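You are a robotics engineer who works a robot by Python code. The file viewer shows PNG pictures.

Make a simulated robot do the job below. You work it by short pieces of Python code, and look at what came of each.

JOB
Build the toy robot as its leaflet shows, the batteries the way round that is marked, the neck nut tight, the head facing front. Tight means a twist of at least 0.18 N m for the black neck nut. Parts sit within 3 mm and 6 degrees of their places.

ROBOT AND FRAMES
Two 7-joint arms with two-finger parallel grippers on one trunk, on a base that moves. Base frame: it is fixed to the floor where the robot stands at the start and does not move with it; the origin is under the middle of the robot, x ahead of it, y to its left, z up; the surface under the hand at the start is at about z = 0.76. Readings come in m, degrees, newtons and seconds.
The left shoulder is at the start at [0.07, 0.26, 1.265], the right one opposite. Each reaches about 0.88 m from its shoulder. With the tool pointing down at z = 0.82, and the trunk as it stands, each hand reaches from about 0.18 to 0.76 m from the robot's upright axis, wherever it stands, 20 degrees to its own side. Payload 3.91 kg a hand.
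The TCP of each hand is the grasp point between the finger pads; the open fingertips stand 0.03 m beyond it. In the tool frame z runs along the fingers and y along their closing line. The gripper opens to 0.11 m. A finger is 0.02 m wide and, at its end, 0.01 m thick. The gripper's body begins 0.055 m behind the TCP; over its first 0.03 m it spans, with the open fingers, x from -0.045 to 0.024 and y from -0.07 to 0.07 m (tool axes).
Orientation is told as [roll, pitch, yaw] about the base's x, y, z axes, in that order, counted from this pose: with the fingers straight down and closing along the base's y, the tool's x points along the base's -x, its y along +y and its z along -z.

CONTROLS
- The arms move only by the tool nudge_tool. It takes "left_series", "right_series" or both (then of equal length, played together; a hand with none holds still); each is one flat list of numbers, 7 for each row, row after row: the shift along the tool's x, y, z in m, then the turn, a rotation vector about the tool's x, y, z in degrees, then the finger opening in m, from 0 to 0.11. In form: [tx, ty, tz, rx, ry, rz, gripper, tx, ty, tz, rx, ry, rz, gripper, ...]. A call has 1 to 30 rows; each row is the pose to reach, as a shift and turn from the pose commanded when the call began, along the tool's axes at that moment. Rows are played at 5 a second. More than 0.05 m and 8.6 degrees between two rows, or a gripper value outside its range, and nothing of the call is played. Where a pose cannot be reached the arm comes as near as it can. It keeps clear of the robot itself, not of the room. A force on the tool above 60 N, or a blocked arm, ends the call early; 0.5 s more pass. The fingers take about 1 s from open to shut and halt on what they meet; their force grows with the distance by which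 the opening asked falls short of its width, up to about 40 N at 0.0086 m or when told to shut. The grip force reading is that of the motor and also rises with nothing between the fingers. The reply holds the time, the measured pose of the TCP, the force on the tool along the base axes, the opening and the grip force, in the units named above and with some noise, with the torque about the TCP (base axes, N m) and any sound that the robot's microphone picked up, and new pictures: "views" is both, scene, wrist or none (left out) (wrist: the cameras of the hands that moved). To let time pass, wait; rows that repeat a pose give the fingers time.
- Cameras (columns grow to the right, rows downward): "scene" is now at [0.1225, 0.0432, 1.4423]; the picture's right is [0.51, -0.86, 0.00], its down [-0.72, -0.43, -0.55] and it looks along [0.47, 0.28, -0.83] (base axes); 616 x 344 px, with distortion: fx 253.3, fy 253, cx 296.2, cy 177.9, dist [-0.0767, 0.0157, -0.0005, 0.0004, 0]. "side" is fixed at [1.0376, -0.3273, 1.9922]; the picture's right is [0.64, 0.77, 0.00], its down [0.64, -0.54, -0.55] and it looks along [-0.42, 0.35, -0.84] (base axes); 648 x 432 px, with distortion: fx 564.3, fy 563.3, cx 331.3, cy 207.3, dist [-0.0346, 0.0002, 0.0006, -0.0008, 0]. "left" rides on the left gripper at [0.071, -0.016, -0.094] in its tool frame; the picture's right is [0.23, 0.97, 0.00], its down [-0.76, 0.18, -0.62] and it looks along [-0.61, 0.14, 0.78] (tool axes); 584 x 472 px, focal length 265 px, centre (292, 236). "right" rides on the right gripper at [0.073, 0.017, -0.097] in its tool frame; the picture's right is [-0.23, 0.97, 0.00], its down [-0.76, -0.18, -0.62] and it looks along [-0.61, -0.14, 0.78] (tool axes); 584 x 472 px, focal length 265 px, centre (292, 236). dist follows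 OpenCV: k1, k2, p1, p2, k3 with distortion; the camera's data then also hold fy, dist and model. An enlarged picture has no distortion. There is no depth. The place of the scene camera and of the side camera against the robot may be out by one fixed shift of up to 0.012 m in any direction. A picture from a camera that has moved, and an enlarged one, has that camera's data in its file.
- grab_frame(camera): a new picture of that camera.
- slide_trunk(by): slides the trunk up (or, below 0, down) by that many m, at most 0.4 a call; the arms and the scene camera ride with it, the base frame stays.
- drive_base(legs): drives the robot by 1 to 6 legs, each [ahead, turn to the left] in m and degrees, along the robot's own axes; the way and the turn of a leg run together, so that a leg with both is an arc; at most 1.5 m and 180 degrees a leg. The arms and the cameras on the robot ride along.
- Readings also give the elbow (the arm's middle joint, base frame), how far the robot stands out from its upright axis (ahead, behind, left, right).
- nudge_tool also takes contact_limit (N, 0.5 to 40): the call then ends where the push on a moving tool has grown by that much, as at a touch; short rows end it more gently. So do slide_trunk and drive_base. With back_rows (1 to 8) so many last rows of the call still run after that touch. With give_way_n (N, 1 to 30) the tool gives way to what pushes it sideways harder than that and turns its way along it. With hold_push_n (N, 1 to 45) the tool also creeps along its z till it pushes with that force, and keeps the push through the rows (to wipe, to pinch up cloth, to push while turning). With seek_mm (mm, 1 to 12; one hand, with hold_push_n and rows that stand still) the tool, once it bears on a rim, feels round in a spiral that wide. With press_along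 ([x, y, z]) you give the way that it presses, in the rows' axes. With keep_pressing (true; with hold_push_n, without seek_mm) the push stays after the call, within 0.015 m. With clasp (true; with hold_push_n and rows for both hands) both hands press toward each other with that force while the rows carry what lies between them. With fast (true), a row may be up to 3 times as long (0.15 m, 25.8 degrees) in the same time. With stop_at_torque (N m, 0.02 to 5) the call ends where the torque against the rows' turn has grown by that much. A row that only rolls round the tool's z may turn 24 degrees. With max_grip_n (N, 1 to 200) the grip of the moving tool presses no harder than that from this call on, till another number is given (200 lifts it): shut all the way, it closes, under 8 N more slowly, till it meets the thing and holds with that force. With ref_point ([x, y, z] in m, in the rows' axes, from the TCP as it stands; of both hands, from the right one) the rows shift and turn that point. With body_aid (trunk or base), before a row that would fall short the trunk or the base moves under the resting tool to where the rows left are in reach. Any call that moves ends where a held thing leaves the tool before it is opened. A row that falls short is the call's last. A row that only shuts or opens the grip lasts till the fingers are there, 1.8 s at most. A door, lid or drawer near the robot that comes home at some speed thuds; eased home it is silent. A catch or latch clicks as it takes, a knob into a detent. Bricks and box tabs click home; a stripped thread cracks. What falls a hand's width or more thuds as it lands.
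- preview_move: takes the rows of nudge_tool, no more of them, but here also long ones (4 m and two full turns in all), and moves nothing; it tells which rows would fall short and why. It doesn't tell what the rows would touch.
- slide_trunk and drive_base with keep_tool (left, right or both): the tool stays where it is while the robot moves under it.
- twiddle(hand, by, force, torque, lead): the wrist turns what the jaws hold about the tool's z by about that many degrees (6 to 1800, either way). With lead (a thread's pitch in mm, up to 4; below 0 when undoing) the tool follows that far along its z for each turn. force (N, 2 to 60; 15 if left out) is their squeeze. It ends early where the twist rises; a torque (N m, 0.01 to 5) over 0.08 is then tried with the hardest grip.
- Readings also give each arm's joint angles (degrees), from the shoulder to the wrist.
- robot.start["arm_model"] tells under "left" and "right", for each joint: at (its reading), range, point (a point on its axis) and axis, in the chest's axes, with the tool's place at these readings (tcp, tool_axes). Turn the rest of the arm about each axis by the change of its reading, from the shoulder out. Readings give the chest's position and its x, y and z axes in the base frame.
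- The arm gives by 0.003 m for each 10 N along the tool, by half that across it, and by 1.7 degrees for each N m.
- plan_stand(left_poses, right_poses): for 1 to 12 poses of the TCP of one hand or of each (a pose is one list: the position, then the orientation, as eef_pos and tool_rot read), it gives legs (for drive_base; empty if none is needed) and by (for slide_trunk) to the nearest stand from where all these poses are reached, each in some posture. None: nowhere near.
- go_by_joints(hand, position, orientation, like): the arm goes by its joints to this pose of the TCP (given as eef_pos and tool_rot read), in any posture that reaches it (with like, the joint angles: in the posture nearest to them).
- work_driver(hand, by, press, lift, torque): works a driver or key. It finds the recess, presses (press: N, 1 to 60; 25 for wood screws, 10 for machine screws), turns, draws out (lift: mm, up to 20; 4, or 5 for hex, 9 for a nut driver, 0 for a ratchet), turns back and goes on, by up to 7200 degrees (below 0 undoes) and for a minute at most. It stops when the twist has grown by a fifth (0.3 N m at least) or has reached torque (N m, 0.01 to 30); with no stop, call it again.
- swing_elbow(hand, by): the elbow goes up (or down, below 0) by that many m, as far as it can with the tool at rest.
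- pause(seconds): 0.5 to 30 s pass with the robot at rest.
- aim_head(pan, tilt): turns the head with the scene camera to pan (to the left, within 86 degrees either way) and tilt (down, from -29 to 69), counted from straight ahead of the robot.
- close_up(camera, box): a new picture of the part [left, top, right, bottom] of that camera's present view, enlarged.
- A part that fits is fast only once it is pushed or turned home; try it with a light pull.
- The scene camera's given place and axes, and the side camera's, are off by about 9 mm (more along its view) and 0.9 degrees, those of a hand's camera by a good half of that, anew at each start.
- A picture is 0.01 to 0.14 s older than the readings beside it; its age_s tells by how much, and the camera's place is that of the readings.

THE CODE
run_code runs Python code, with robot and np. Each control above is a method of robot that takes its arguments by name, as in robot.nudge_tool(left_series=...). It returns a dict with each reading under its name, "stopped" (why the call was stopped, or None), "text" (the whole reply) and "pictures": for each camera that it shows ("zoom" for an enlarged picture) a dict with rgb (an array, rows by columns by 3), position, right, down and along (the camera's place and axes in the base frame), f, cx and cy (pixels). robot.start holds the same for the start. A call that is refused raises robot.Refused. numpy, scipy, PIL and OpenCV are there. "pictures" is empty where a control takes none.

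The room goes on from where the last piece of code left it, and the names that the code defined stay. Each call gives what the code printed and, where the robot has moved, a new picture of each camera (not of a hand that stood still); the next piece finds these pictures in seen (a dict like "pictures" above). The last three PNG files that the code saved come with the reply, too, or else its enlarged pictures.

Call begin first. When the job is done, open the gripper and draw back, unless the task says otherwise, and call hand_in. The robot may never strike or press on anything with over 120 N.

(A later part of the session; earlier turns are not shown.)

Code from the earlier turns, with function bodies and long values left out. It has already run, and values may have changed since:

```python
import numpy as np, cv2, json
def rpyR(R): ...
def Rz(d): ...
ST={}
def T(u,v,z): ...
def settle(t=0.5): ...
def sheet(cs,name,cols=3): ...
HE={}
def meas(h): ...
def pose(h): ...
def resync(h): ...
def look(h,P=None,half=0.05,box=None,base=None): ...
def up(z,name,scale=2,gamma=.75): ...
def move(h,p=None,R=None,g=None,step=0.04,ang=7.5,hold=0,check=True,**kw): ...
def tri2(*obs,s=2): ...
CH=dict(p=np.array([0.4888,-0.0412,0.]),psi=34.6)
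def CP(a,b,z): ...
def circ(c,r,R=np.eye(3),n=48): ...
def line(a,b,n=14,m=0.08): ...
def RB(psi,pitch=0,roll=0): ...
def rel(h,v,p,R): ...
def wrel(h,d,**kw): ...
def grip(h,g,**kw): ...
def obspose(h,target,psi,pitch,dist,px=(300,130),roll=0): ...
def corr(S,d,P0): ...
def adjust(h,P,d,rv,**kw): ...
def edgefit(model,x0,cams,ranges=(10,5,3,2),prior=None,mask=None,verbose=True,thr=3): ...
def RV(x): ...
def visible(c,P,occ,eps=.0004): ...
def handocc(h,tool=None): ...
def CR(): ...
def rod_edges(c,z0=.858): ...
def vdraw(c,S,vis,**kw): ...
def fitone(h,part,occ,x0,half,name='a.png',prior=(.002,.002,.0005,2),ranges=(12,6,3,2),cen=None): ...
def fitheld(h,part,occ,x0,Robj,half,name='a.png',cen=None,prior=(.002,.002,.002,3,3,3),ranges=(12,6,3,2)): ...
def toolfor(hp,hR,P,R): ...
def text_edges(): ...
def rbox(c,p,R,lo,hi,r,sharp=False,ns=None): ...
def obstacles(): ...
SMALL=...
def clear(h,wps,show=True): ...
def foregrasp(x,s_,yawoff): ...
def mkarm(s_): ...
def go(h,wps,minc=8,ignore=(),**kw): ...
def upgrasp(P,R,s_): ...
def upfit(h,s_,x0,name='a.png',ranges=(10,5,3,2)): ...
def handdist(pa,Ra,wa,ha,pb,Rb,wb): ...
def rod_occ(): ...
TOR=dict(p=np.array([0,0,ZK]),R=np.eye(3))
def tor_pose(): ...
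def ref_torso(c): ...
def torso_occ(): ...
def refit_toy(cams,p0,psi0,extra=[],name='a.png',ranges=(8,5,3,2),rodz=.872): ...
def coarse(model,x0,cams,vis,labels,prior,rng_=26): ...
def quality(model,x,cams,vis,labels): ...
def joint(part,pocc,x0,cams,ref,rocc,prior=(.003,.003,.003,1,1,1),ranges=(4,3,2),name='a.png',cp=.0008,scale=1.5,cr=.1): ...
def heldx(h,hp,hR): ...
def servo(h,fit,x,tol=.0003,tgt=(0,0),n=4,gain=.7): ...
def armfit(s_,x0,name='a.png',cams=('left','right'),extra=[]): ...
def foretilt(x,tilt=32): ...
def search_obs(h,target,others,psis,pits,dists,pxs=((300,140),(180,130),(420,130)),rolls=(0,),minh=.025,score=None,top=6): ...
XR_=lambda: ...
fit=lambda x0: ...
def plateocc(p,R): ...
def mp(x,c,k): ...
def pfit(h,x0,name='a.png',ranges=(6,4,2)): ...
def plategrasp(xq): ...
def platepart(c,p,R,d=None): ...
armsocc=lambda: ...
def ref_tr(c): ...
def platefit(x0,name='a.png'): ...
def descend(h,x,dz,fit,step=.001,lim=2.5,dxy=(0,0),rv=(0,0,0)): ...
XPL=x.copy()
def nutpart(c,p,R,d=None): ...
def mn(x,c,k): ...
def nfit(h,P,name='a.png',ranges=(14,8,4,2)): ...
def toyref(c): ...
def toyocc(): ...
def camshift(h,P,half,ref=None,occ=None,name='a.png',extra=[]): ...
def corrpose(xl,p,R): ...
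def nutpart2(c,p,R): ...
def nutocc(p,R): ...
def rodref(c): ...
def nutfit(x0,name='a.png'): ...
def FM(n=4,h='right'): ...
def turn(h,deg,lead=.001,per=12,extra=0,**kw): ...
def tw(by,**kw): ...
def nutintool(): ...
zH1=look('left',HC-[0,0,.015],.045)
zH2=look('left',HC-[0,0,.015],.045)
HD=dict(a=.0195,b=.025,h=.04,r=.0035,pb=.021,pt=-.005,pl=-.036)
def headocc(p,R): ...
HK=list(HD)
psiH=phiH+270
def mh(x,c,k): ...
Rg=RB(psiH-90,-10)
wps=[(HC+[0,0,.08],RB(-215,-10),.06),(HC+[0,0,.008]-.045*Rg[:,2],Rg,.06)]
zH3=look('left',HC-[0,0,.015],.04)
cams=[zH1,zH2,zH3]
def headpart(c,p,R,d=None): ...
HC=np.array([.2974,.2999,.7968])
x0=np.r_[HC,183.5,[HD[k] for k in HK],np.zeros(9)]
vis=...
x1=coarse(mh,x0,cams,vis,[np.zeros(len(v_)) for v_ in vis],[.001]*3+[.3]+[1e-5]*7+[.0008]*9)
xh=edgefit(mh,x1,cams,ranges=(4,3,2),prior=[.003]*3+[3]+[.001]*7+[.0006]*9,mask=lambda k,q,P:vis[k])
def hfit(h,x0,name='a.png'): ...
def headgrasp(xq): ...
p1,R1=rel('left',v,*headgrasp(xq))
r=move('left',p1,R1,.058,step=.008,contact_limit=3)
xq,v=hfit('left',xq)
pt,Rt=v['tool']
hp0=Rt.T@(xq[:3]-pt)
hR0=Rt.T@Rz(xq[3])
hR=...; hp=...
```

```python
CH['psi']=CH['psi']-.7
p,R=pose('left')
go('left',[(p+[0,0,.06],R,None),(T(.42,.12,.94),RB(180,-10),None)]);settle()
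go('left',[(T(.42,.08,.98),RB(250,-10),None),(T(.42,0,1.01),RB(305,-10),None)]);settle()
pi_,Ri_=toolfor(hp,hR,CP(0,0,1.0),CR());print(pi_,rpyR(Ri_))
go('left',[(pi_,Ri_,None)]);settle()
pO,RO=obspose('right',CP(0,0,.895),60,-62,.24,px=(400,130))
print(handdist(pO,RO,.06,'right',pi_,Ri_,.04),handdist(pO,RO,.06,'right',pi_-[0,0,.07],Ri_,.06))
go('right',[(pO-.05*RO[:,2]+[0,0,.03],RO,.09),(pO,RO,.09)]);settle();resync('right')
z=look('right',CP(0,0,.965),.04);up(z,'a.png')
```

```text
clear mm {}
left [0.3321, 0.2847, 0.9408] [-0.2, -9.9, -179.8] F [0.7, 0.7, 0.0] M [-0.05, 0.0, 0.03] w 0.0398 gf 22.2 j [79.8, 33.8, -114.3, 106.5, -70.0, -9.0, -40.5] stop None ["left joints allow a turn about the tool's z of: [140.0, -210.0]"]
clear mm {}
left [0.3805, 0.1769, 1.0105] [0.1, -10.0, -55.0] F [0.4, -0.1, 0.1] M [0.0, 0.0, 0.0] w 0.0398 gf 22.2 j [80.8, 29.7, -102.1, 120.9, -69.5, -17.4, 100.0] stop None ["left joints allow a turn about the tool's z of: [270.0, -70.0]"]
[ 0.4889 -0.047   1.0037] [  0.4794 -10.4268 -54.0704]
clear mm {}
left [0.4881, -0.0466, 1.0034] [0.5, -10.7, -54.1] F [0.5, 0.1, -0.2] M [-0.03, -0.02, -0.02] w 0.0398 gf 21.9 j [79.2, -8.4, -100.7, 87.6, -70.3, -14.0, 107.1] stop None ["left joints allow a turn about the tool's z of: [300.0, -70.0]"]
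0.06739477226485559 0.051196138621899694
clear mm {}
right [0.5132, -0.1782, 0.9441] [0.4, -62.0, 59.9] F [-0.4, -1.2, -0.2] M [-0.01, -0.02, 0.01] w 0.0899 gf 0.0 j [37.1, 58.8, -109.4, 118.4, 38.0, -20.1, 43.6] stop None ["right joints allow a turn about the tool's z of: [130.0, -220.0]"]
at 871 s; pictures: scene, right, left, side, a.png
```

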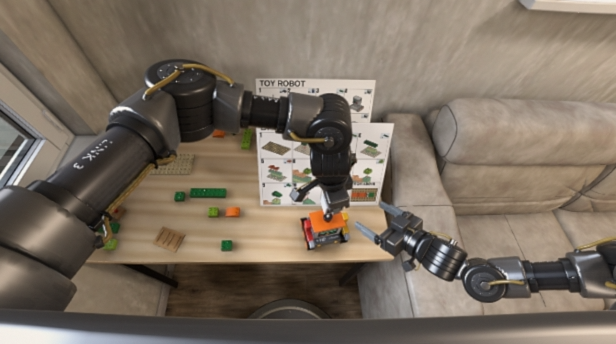

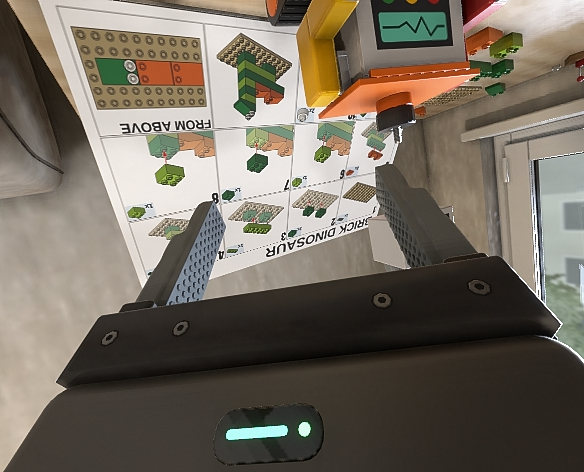

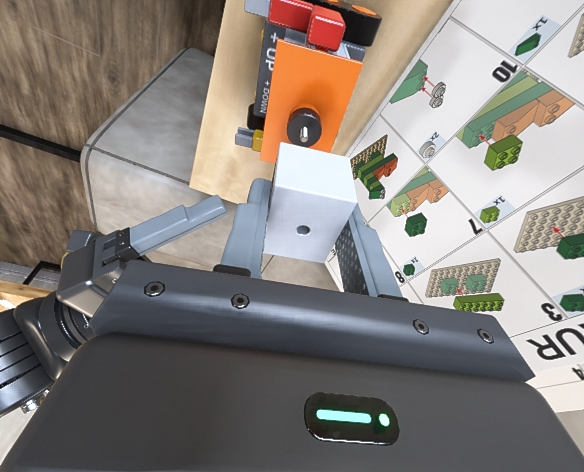

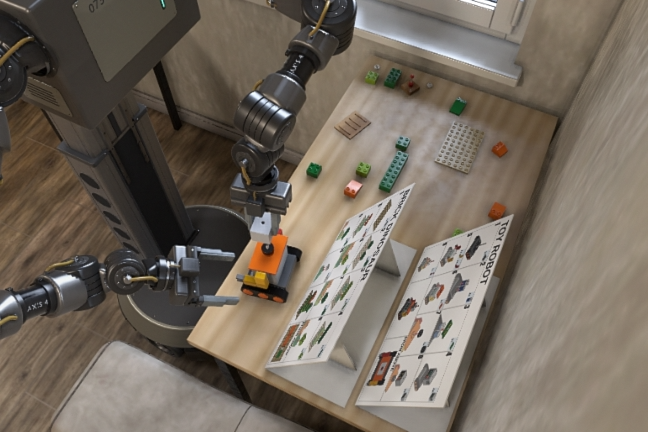

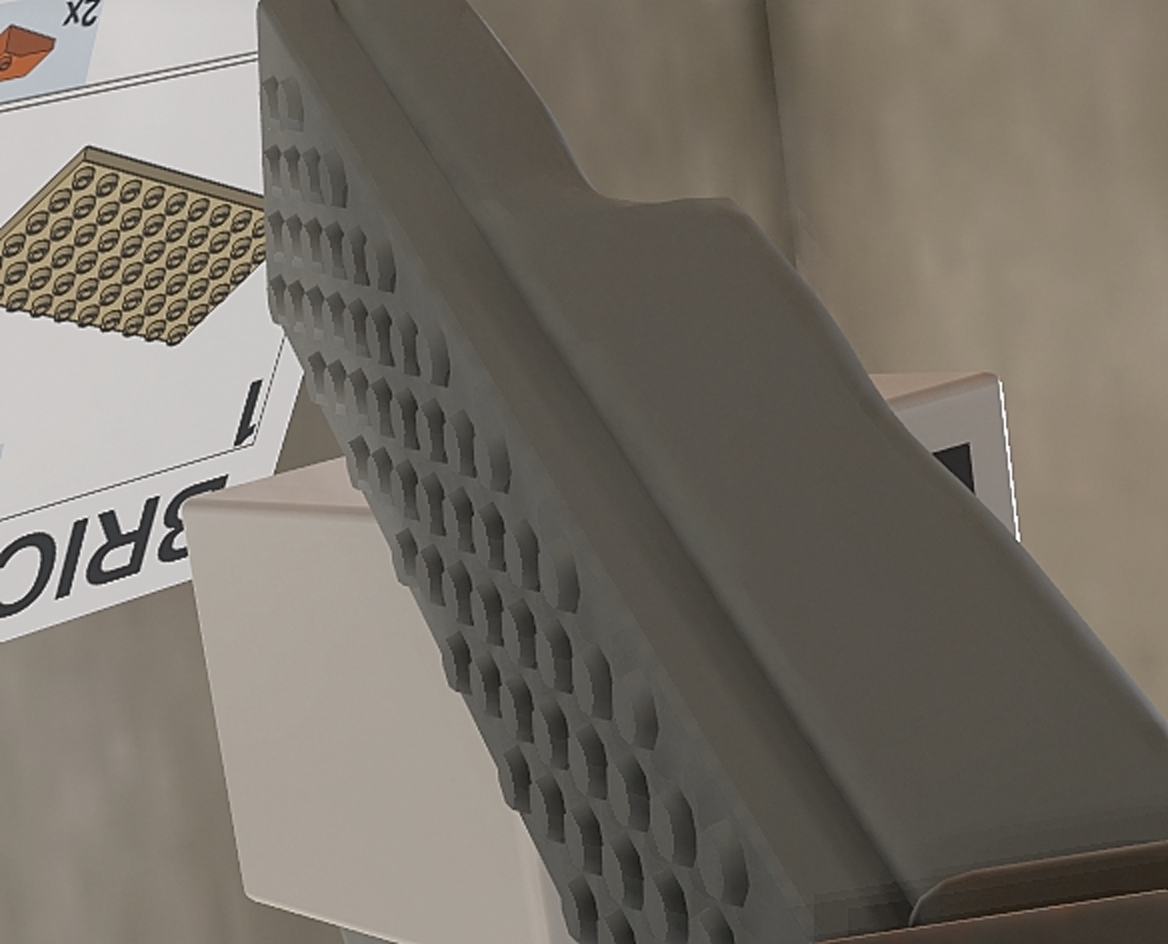

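```python
pO,RO=obspose('right',CP(0,0,.91),60,-72,.23,px=(400,130))
print(handdist(pO,RO,.01,'right',pi_,Ri_,.04),handdist(pO,RO,.01,'right',pi_-[0,0,.07],Ri_,.06),CR().T@(pO+RO@HE['right'][0]-CH['p']))
go('right',[(pO,RO,.004)],hold=3);settle();resync('right')
z=look('right',CP(0,0,.965),.04);up(z,'a.png')
```

```text
0.08223356147373069 0.05806977247890409 [-0.1737 -0.1504  0.9004]
clear mm {}
right [0.5114, -0.1766, 0.94] [-1.1, -72.1, 61.1] F [0.0, -0.12, 0.35] M [-0.03, 0.01, 0.02] w 0.0034 gf 0.0 j [30.7, 56.0, -108.1, 111.9, 48.2, -8.3, 40.3] stop None ["right joints allow a turn about the tool's z of: [130.0, -210.0]"]
at 873 s; pictures: scene, right, side, a.png
```

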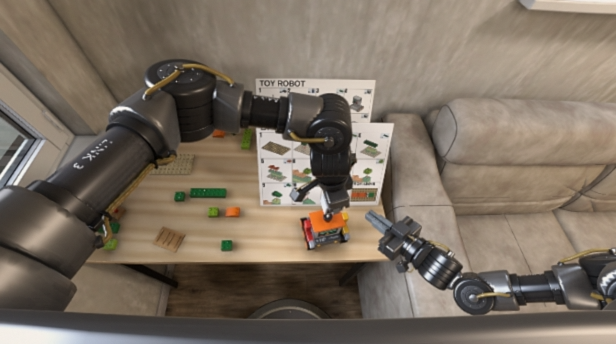

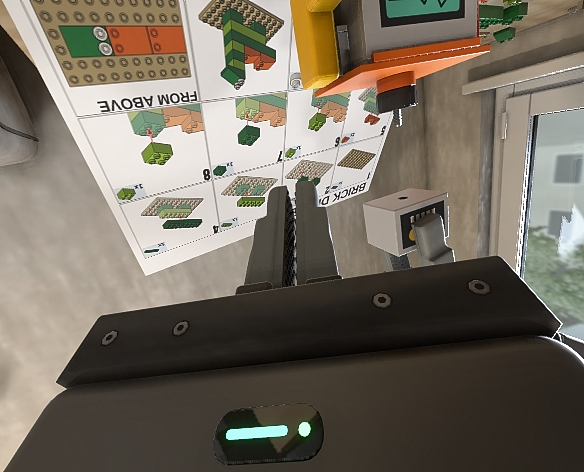

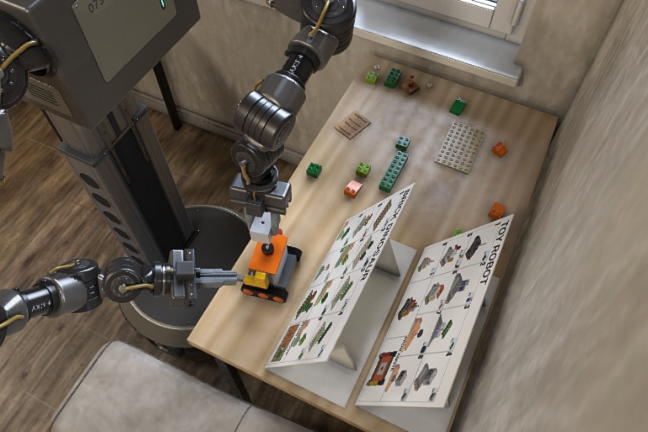

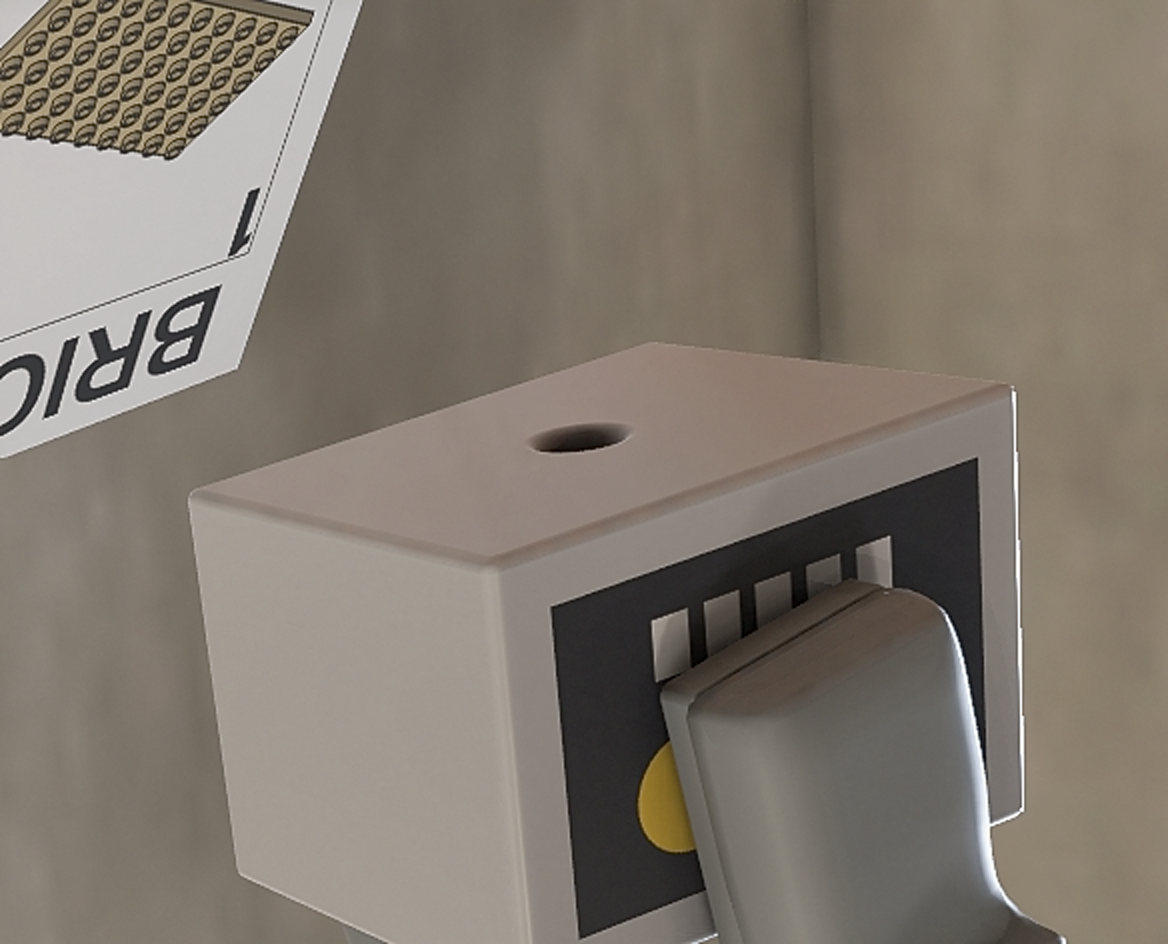

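```python
ZN=.8953
def toyref2(c): return ref_torso(c)+platepart(c,CP(*XPL[:3]),CR()@RV(XPL[3:6]))[:-1]+nutpart2(c,CP(0,0,ZN),np.eye(3))[:-1]+rod_edges(c,.896)
def toyocc2(): return toyocc()+nutocc(CP(0,0,ZN),np.eye(3))
cams=[look('left',CP(0,.01,.85),.075),look('right',CP(0,0,.875),.055)]
C0=dict(CH);pt,Rt=meas('left');hocc=headocc(pt+Rt@hp,Rt@hR)
def mtoy(x,c,k):
    global ZN
    CH['p']=np.array([x[0],x[1],0]);CH['psi']=x[2];XPL[:2]=x[3:5];XPL[3:5]=0;XPL[5]=x[5];ZN=x[6];TOR['p'][:2]=x[7:9];TOR['R']=Rz(x[9])
    return corr(toyref2(c)+text_edges(),x[10+3*k:13+3*k],0)
x0=np.r_[C0['p'][:2],C0['psi'],0,0,0,ZN,0,0,0,np.zeros(6)]
vis=[visible(c,np.concatenate(mtoy(x0,c,k)),toyocc2()+hocc+handocc('left')+handocc('right'),eps=.0002) for k,c in enumerate(cams)]
pr=[.002,.002,1,.0004,.0004,.7,.0007,.0004,.0004,.7]+[.0006]*6
x1=coarse(mtoy,x0,cams,vis,[np.zeros(len(v_)) for v_ in vis],[.002,.002,.1]+[1e-5,1e-5,.01,1e-5,1e-5,1e-5,.01]+[.0006]*6)
xt=edgefit(mtoy,x1,cams,ranges=(5,3,2),prior=pr,mask=lambda k,q,P:vis[k])
sheet([vdraw(c,mtoy(xt,c,k),vis[k],scale=1.5,gamma=.8) for k,c in enumerate(cams)],'a.png',2)
print(CH,XPL,ZN,TOR)
```

```text
fit [ 0.4911 -0.0489 34.9702 -0.0004  0.0002  1.0864  0.8951 -0.0001  0.0002
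  0.8563 -0.0001  0.0002 -0.0001  0.0001 -0.0001 -0.0005] med px 0.27 n 938
{'p': array([ 0.4911, -0.0489,  0.    ]), 'psi': np.float64(34.97024421336897)} [-0.0004  0.0002  0.8731  0.      0.      1.0864] 0.8950657905718769 {'p': array([-0.0001,  0.0002,  0.8689]), 'R': array([[ 0.9999, -0.0149,  0.    ],
       [ 0.0149,  0.9999,  0.    ],
       [ 0.    ,  0.    ,  1.    ]])}
at 873 s; pictures: a.png
```

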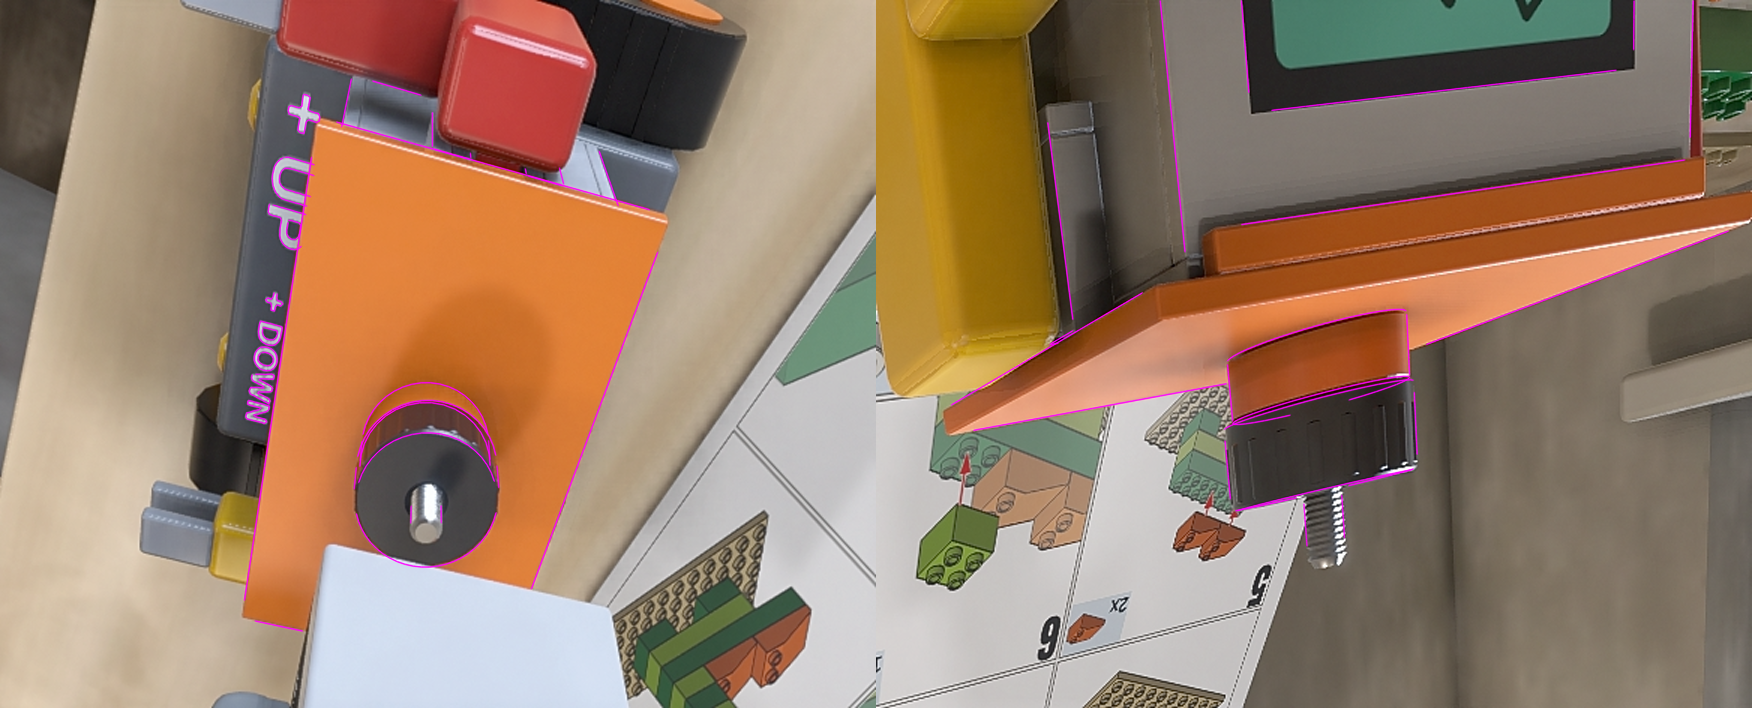

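```python
def headfit(x0,name='a.png'):
    return joint(headpart,headocc,x0,[look('left',CP(0,.012,(x0[2]+.865)/2),.065),look('right',CP(0,0,(x0[2]+.865)/2),.055)],toyref2,toyocc2(),name=name)
x=heldx('left',hp,hR);print(x)
r=adjust('left',CP(*x[:3]),(-x[0],-x[1],.948-x[2]),np.array([0,0,.4])-x[3:6],step=.01,contact_limit=3);settle()
x=headfit(heldx('left',hp,hR))
```

```text
[-0.0004  0.0001  1.     -0.0741  0.0772  0.5532]
left [0.4905, -0.0473, 0.9515] [0.4, -10.5, -54.1] F [0.3, 0.4, 0.1] M [0.02, -0.02, -0.03] w 0.0398 gf 21.6 j [73.9, -8.9, -104.2, 81.8, -65.6, -16.8, 101.3] stop None ["left joints allow a turn about the tool's z of: [290.0, -80.0]"]
pose mm [ -0.67  -0.3  949.14] deg [ 0.04 -0.04  0.86] cam [[0.9, -0.0, -0.7], [-0.0, -0.2, -0.5]] q [0.94, 1.0, 0.94, 0.79]
at 876 s; pictures: scene, left, side, a.png
```

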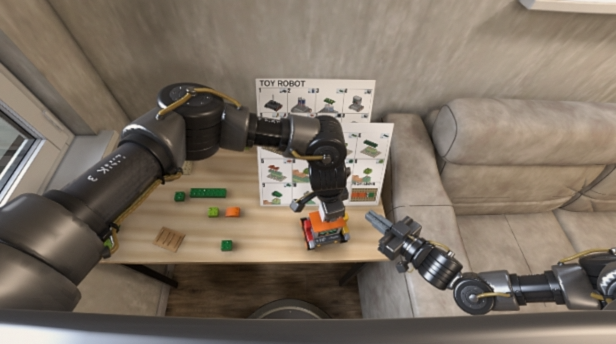

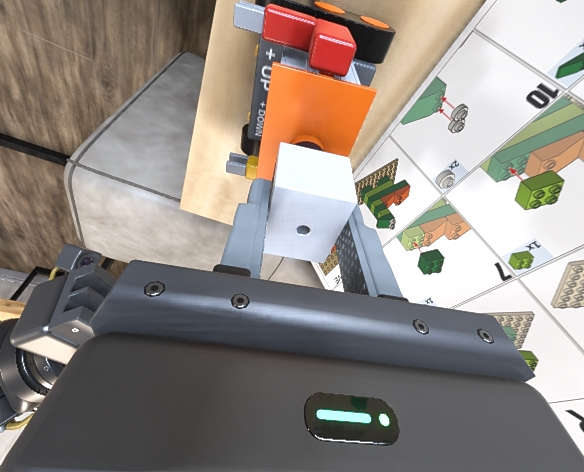

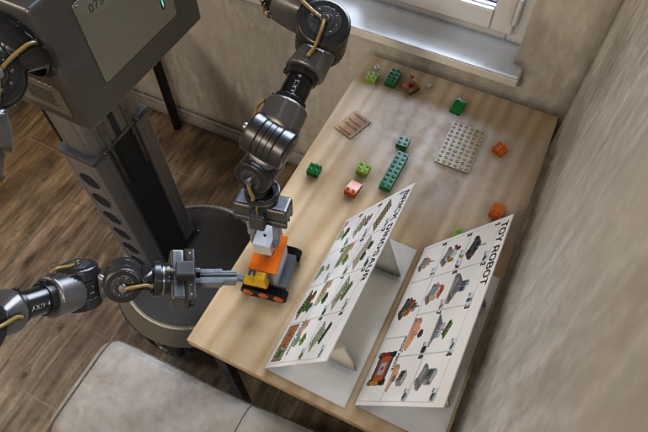

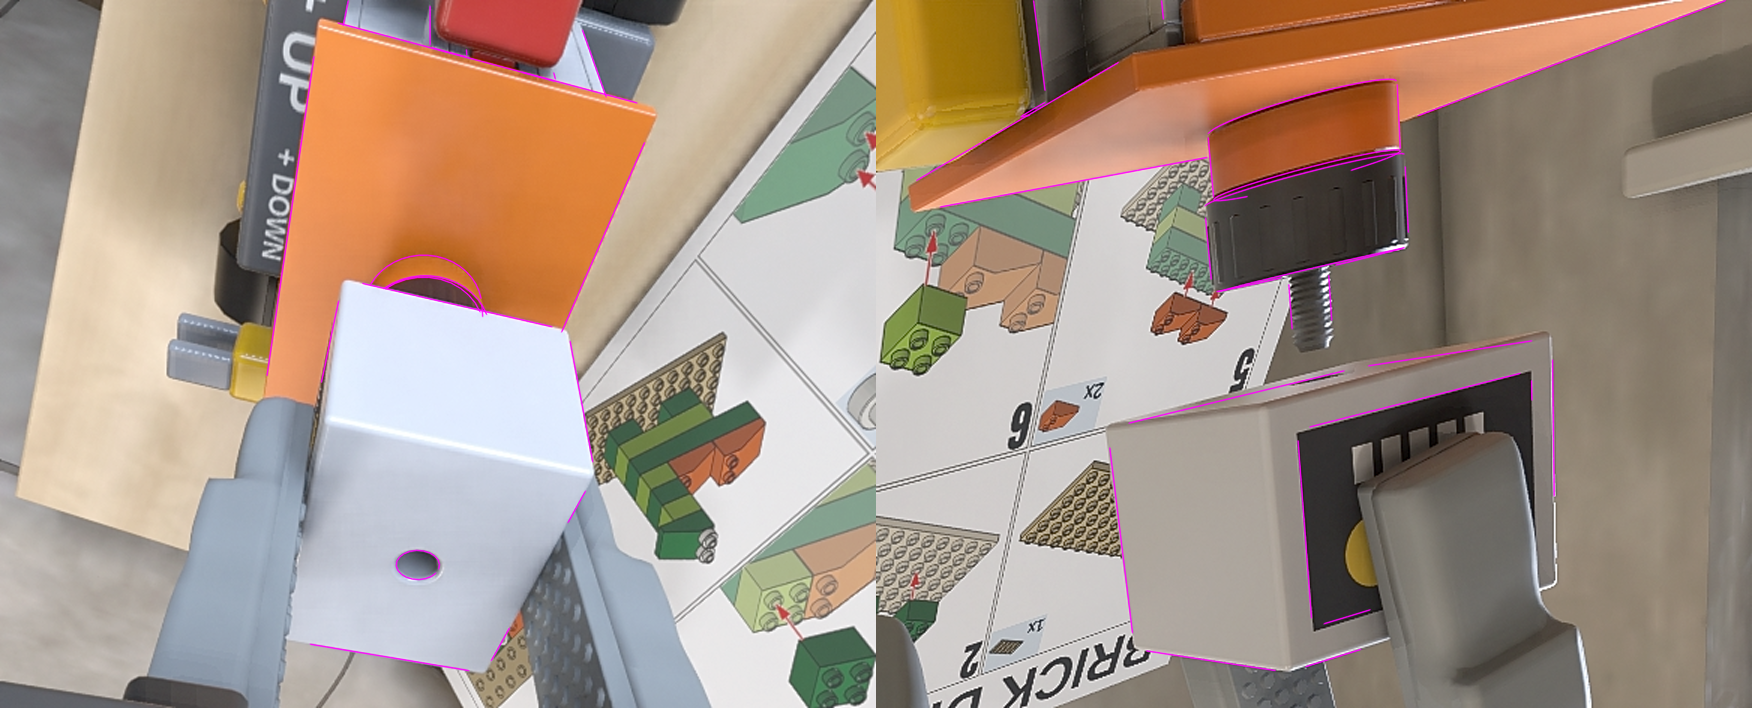

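```python
HD['h']=.038
x,r=descend('left',x,.003,headfit,dxy=-x[:2]*.9,rv=(0,0,-.4))
x=servo('left',headfit,x,tol=.0004,n=3)
if np.hypot(*x[:2])<.0008: x,r=descend('left',x,.008,headfit,dxy=-x[:2]*.6)
```

```text
free F [0.08, 0.22, -0.25] M [0.02, -0.01, -0.03] []
pose mm [  0.32  -0.16 945.9 ] deg [-0.51  0.13 -0.02] cam [[0.5, -0.6, -1.3], [0.2, -0.1, -0.5]] q [0.96, 1.0, 0.94, 0.95]
free F [-0.17, -0.31, -0.81] M [0.0, -0.04, 0.03] []
pose mm [ -0.34   0.62 938.49] deg [-0.27 -0.22  0.11] cam [[0.9, -0.7, -1.1], [0.1, -0.4, -0.5]] q [0.93, 0.99, 0.95, 0.79]
at 881 s; pictures: scene, left, side, a.png
```

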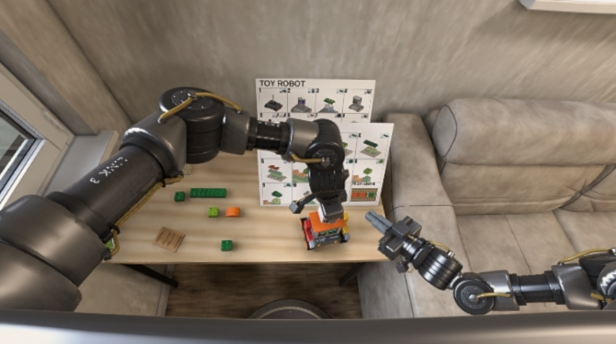

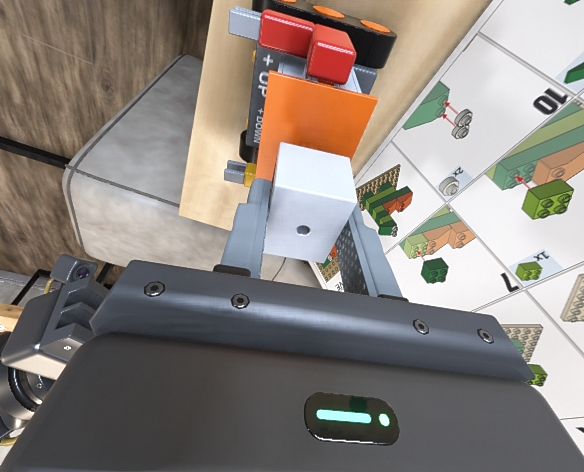

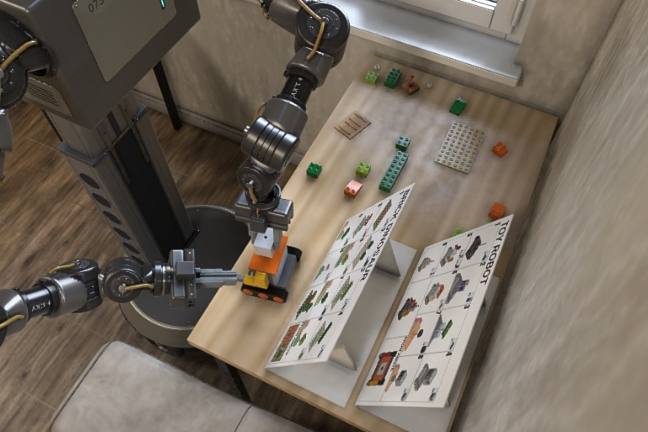

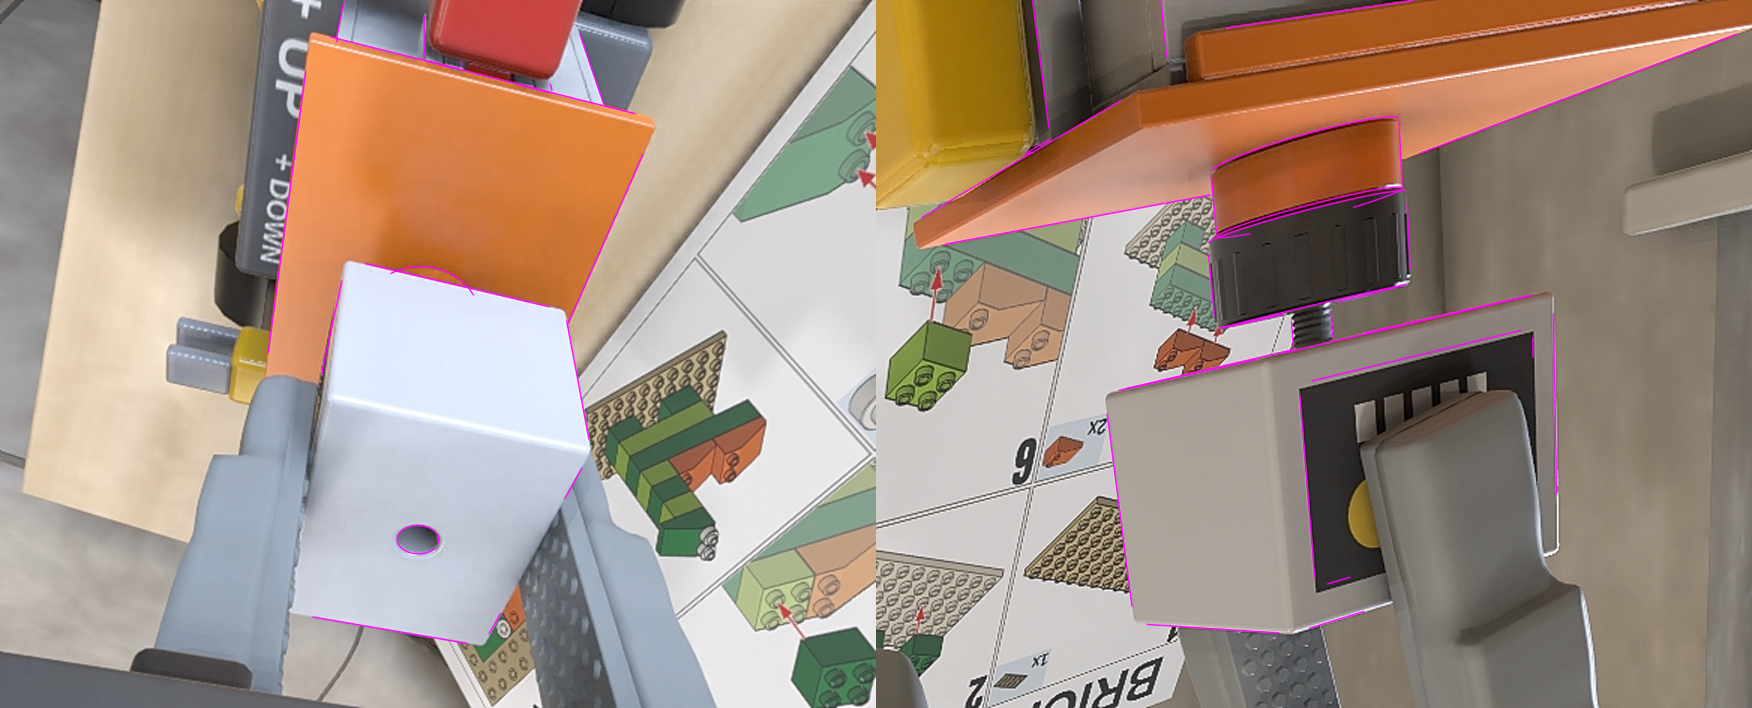

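```python
x,r=descend('left',x,.008,headfit,dxy=-x[:2]*.6,lim=3)
```

```text
left [0.4911, -0.0481, 0.9388] [0.2, -10.2, -54.7] F [-0.4, -0.3, 2.0] M [0.02, 0.18, -0.02] w 0.0398 gf 21.9 j [72.5, -9.1, -105.1, 79.7, -64.3, -16.9, 98.9] stop stopped in row 8 (left hand): the force on the tool changed by as much as was asked; the commanded pose now lies on the row's line, as far along as the tool got ["left joints allow a turn about the tool's z of: [290.0, -80.0]", 'heard: snap', "stopped in row 8 (left hand): the force on the tool changed by as much as was asked; the commanded pose now lies on the row's line, as far along as the tool got"]
stop F [-0.17, 0.33, 2.99] M [-0.01, 0.16, 0.04] []
pose mm [  0.22   0.03 934.78] deg [0.49 0.48 0.11] cam [[1.7, -1.0, -0.2], [0.3, -0.1, -0.6]] q [0.95, 1.0, 0.91, 0.96]
at 883 s; pictures: scene, left, side, a.png
```

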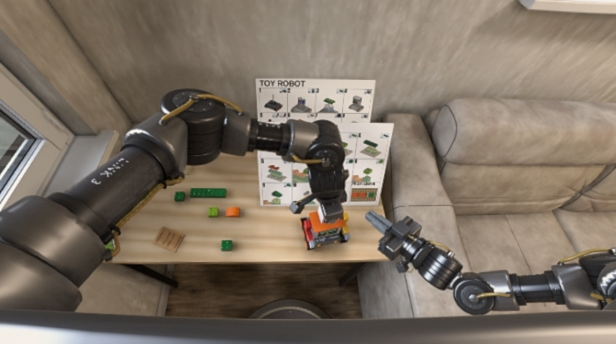

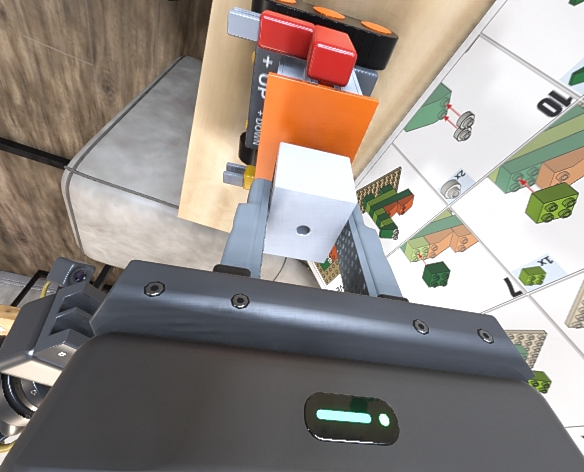

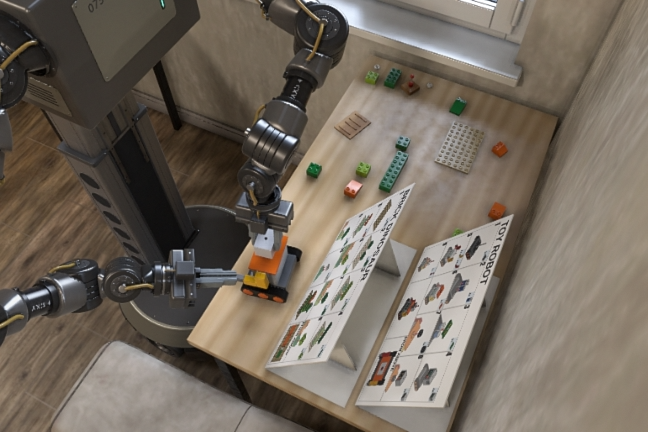

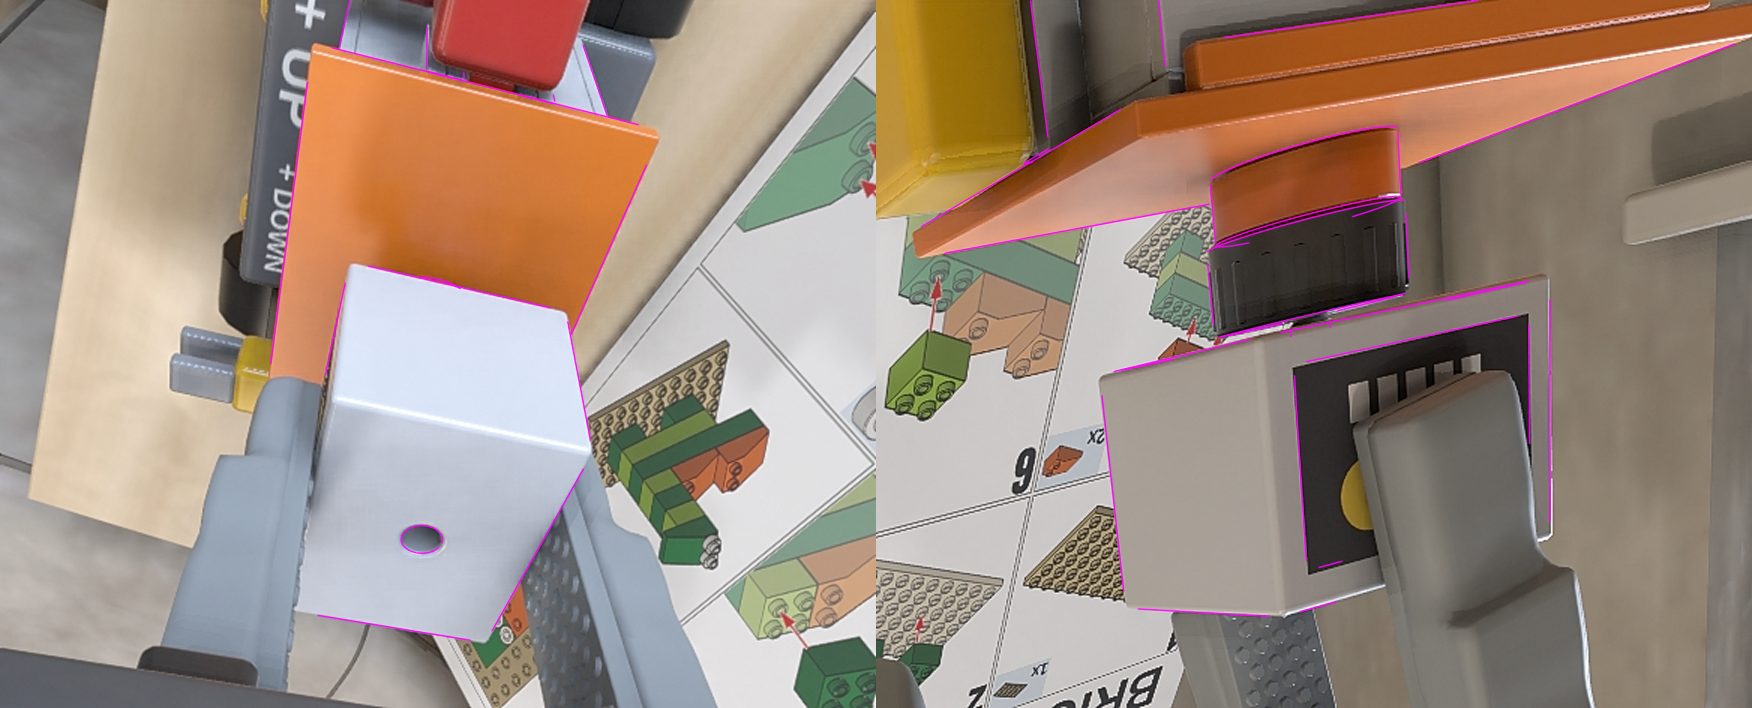

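```python
def heard(r): return [l for l in r['text'].split('\n') if l.startswith('heard')]
for i in range(3):
    r=wrel('left',(0,0,-.001),check=False,free=False,quiet=True,contact_limit=8);settle();print(ST['left_mean force'],ST['left_moment'],heard(r))
    x=headfit(x)
    if ST['left_mean force'][2]>9: break
```

```text
[0.6, 0.5, 6.06] [0.04, 0.13, 0.04] []
pose mm [  0.27   0.02 934.77] deg [0.52 0.5  0.05] cam [[1.7, -1.0, -0.6], [0.2, -0.2, -0.6]] q [0.95, 1.0, 0.92, 0.97]
[0.47, 0.95, 8.03] [0.03, 0.29, 0.02] []
pose mm [  0.26   0.02 934.76] deg [0.5  0.51 0.06] cam [[1.7, -1.0, -1.0], [0.1, -0.2, -1.0]] q [0.98, 1.0, 0.93, 0.96]
[0.34, 1.23, 10.17] [0.06, 0.19, -0.03] []
pose mm [  0.23   0.03 934.77] deg [0.49 0.46 0.13] cam [[1.6, -1.0, -1.4], [0.2, -0.3, -1.3]] q [0.97, 1.0, 0.92, 0.97]
at 886 s; pictures: scene, side, a.png
```

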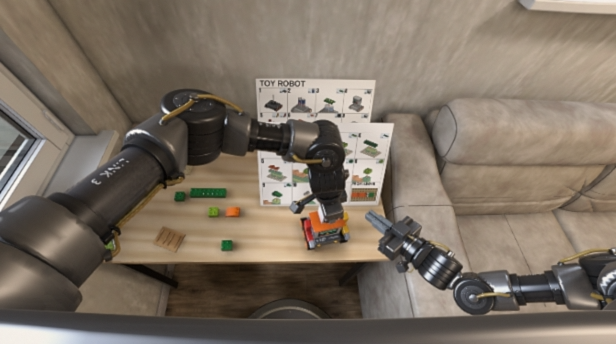

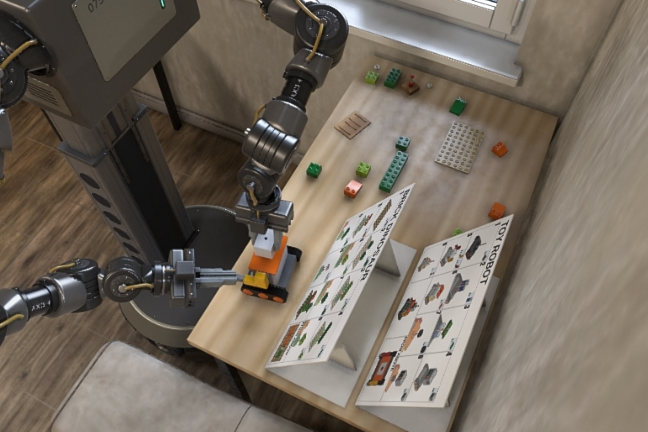

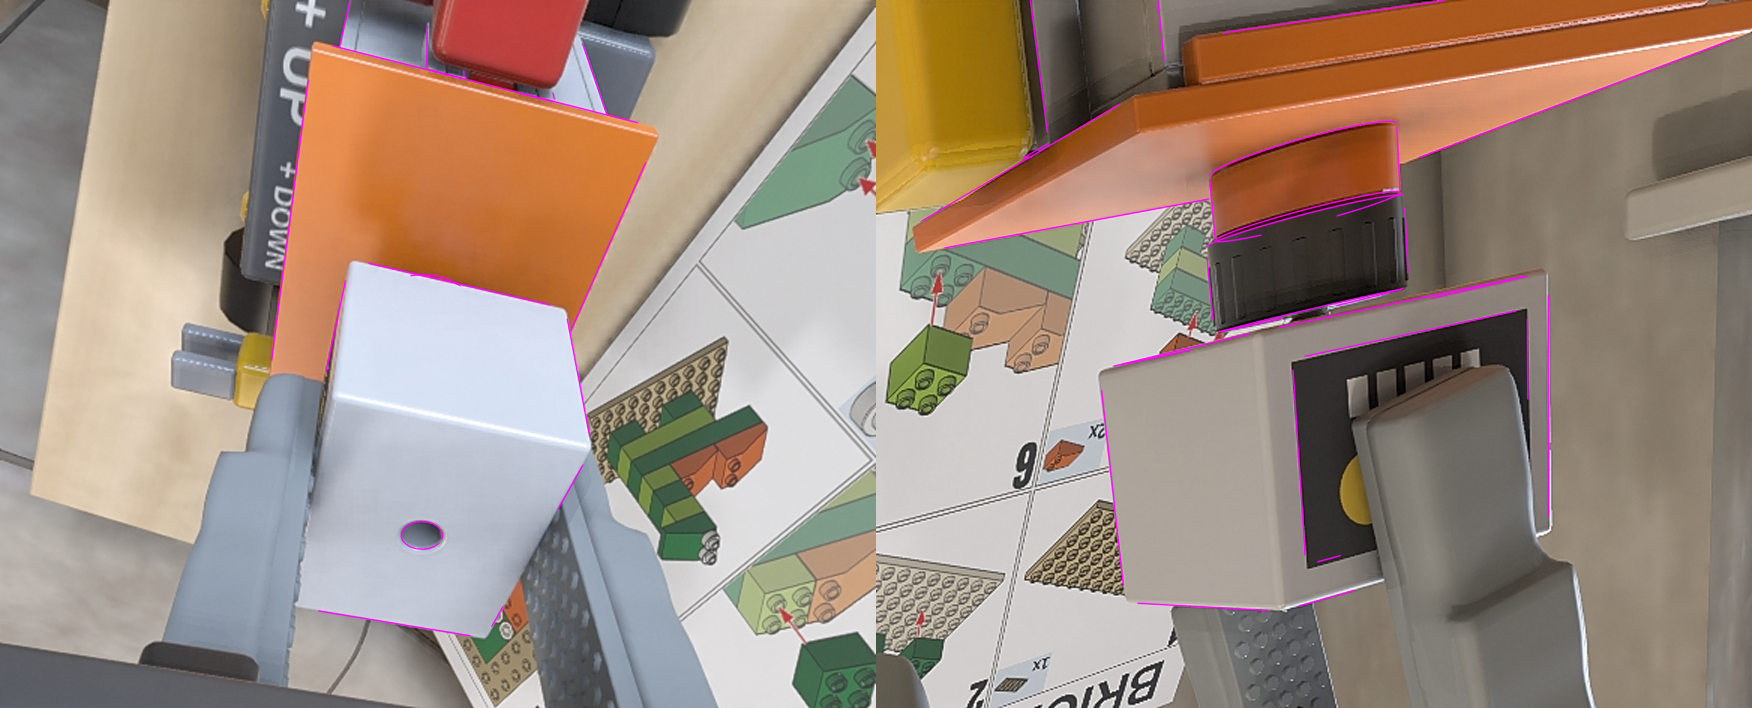

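```python
for i in range(3):
    r=wrel('left',(0,0,-.0012),check=False,free=False,quiet=True,contact_limit=8);settle();print(ST['left_mean force'],ST['left_moment'],heard(r))
    if ST['left_mean force'][2]>17: break
x=headfit(x)
for i in range(12):
    Fz=ST['left_mean force'][2]
    if Fz<-1.8: break
    r=wrel('left',(0,0,min(.003,max(.0005,(Fz+2.2)*.00025))),check=False,free=False,quiet=True);settle();print(ST['left_mean force'],heard(r))
    if ST['left_mean force'][2]<1 and i>6: break
x=headfit(x)
```

```text
[-0.14, 1.89, 12.83] [0.03, 0.23, -0.01] []
[0.04, 1.62, 15.65] [0.1, 0.25, -0.06] []
[0.05, 2.41, 20.31] [0.08, 0.28, -0.04] []
pose mm [  0.13  -0.05 934.77] deg [0.58 0.42 0.13] cam [[1.6, -0.5, -0.6], [0.9, -0.1, -0.8]] q [0.95, 0.99, 0.92, 0.96]
[-0.17, 1.49, 12.24] []
[-0.26, 1.09, 7.31] []
[-0.19, 0.27, -0.05] []
[-0.32, 0.54, 0.16] []
[-0.36, 0.3, -2.48] []
pose mm [  0.25   0.01 934.79] deg [0.54 0.51 0.12] cam [[1.7, -1.0, 1.0], [0.2, -0.5, -0.7]] q [0.95, 1.0, 0.93, 0.97]
at 894 s; pictures: scene, side, a.png
```

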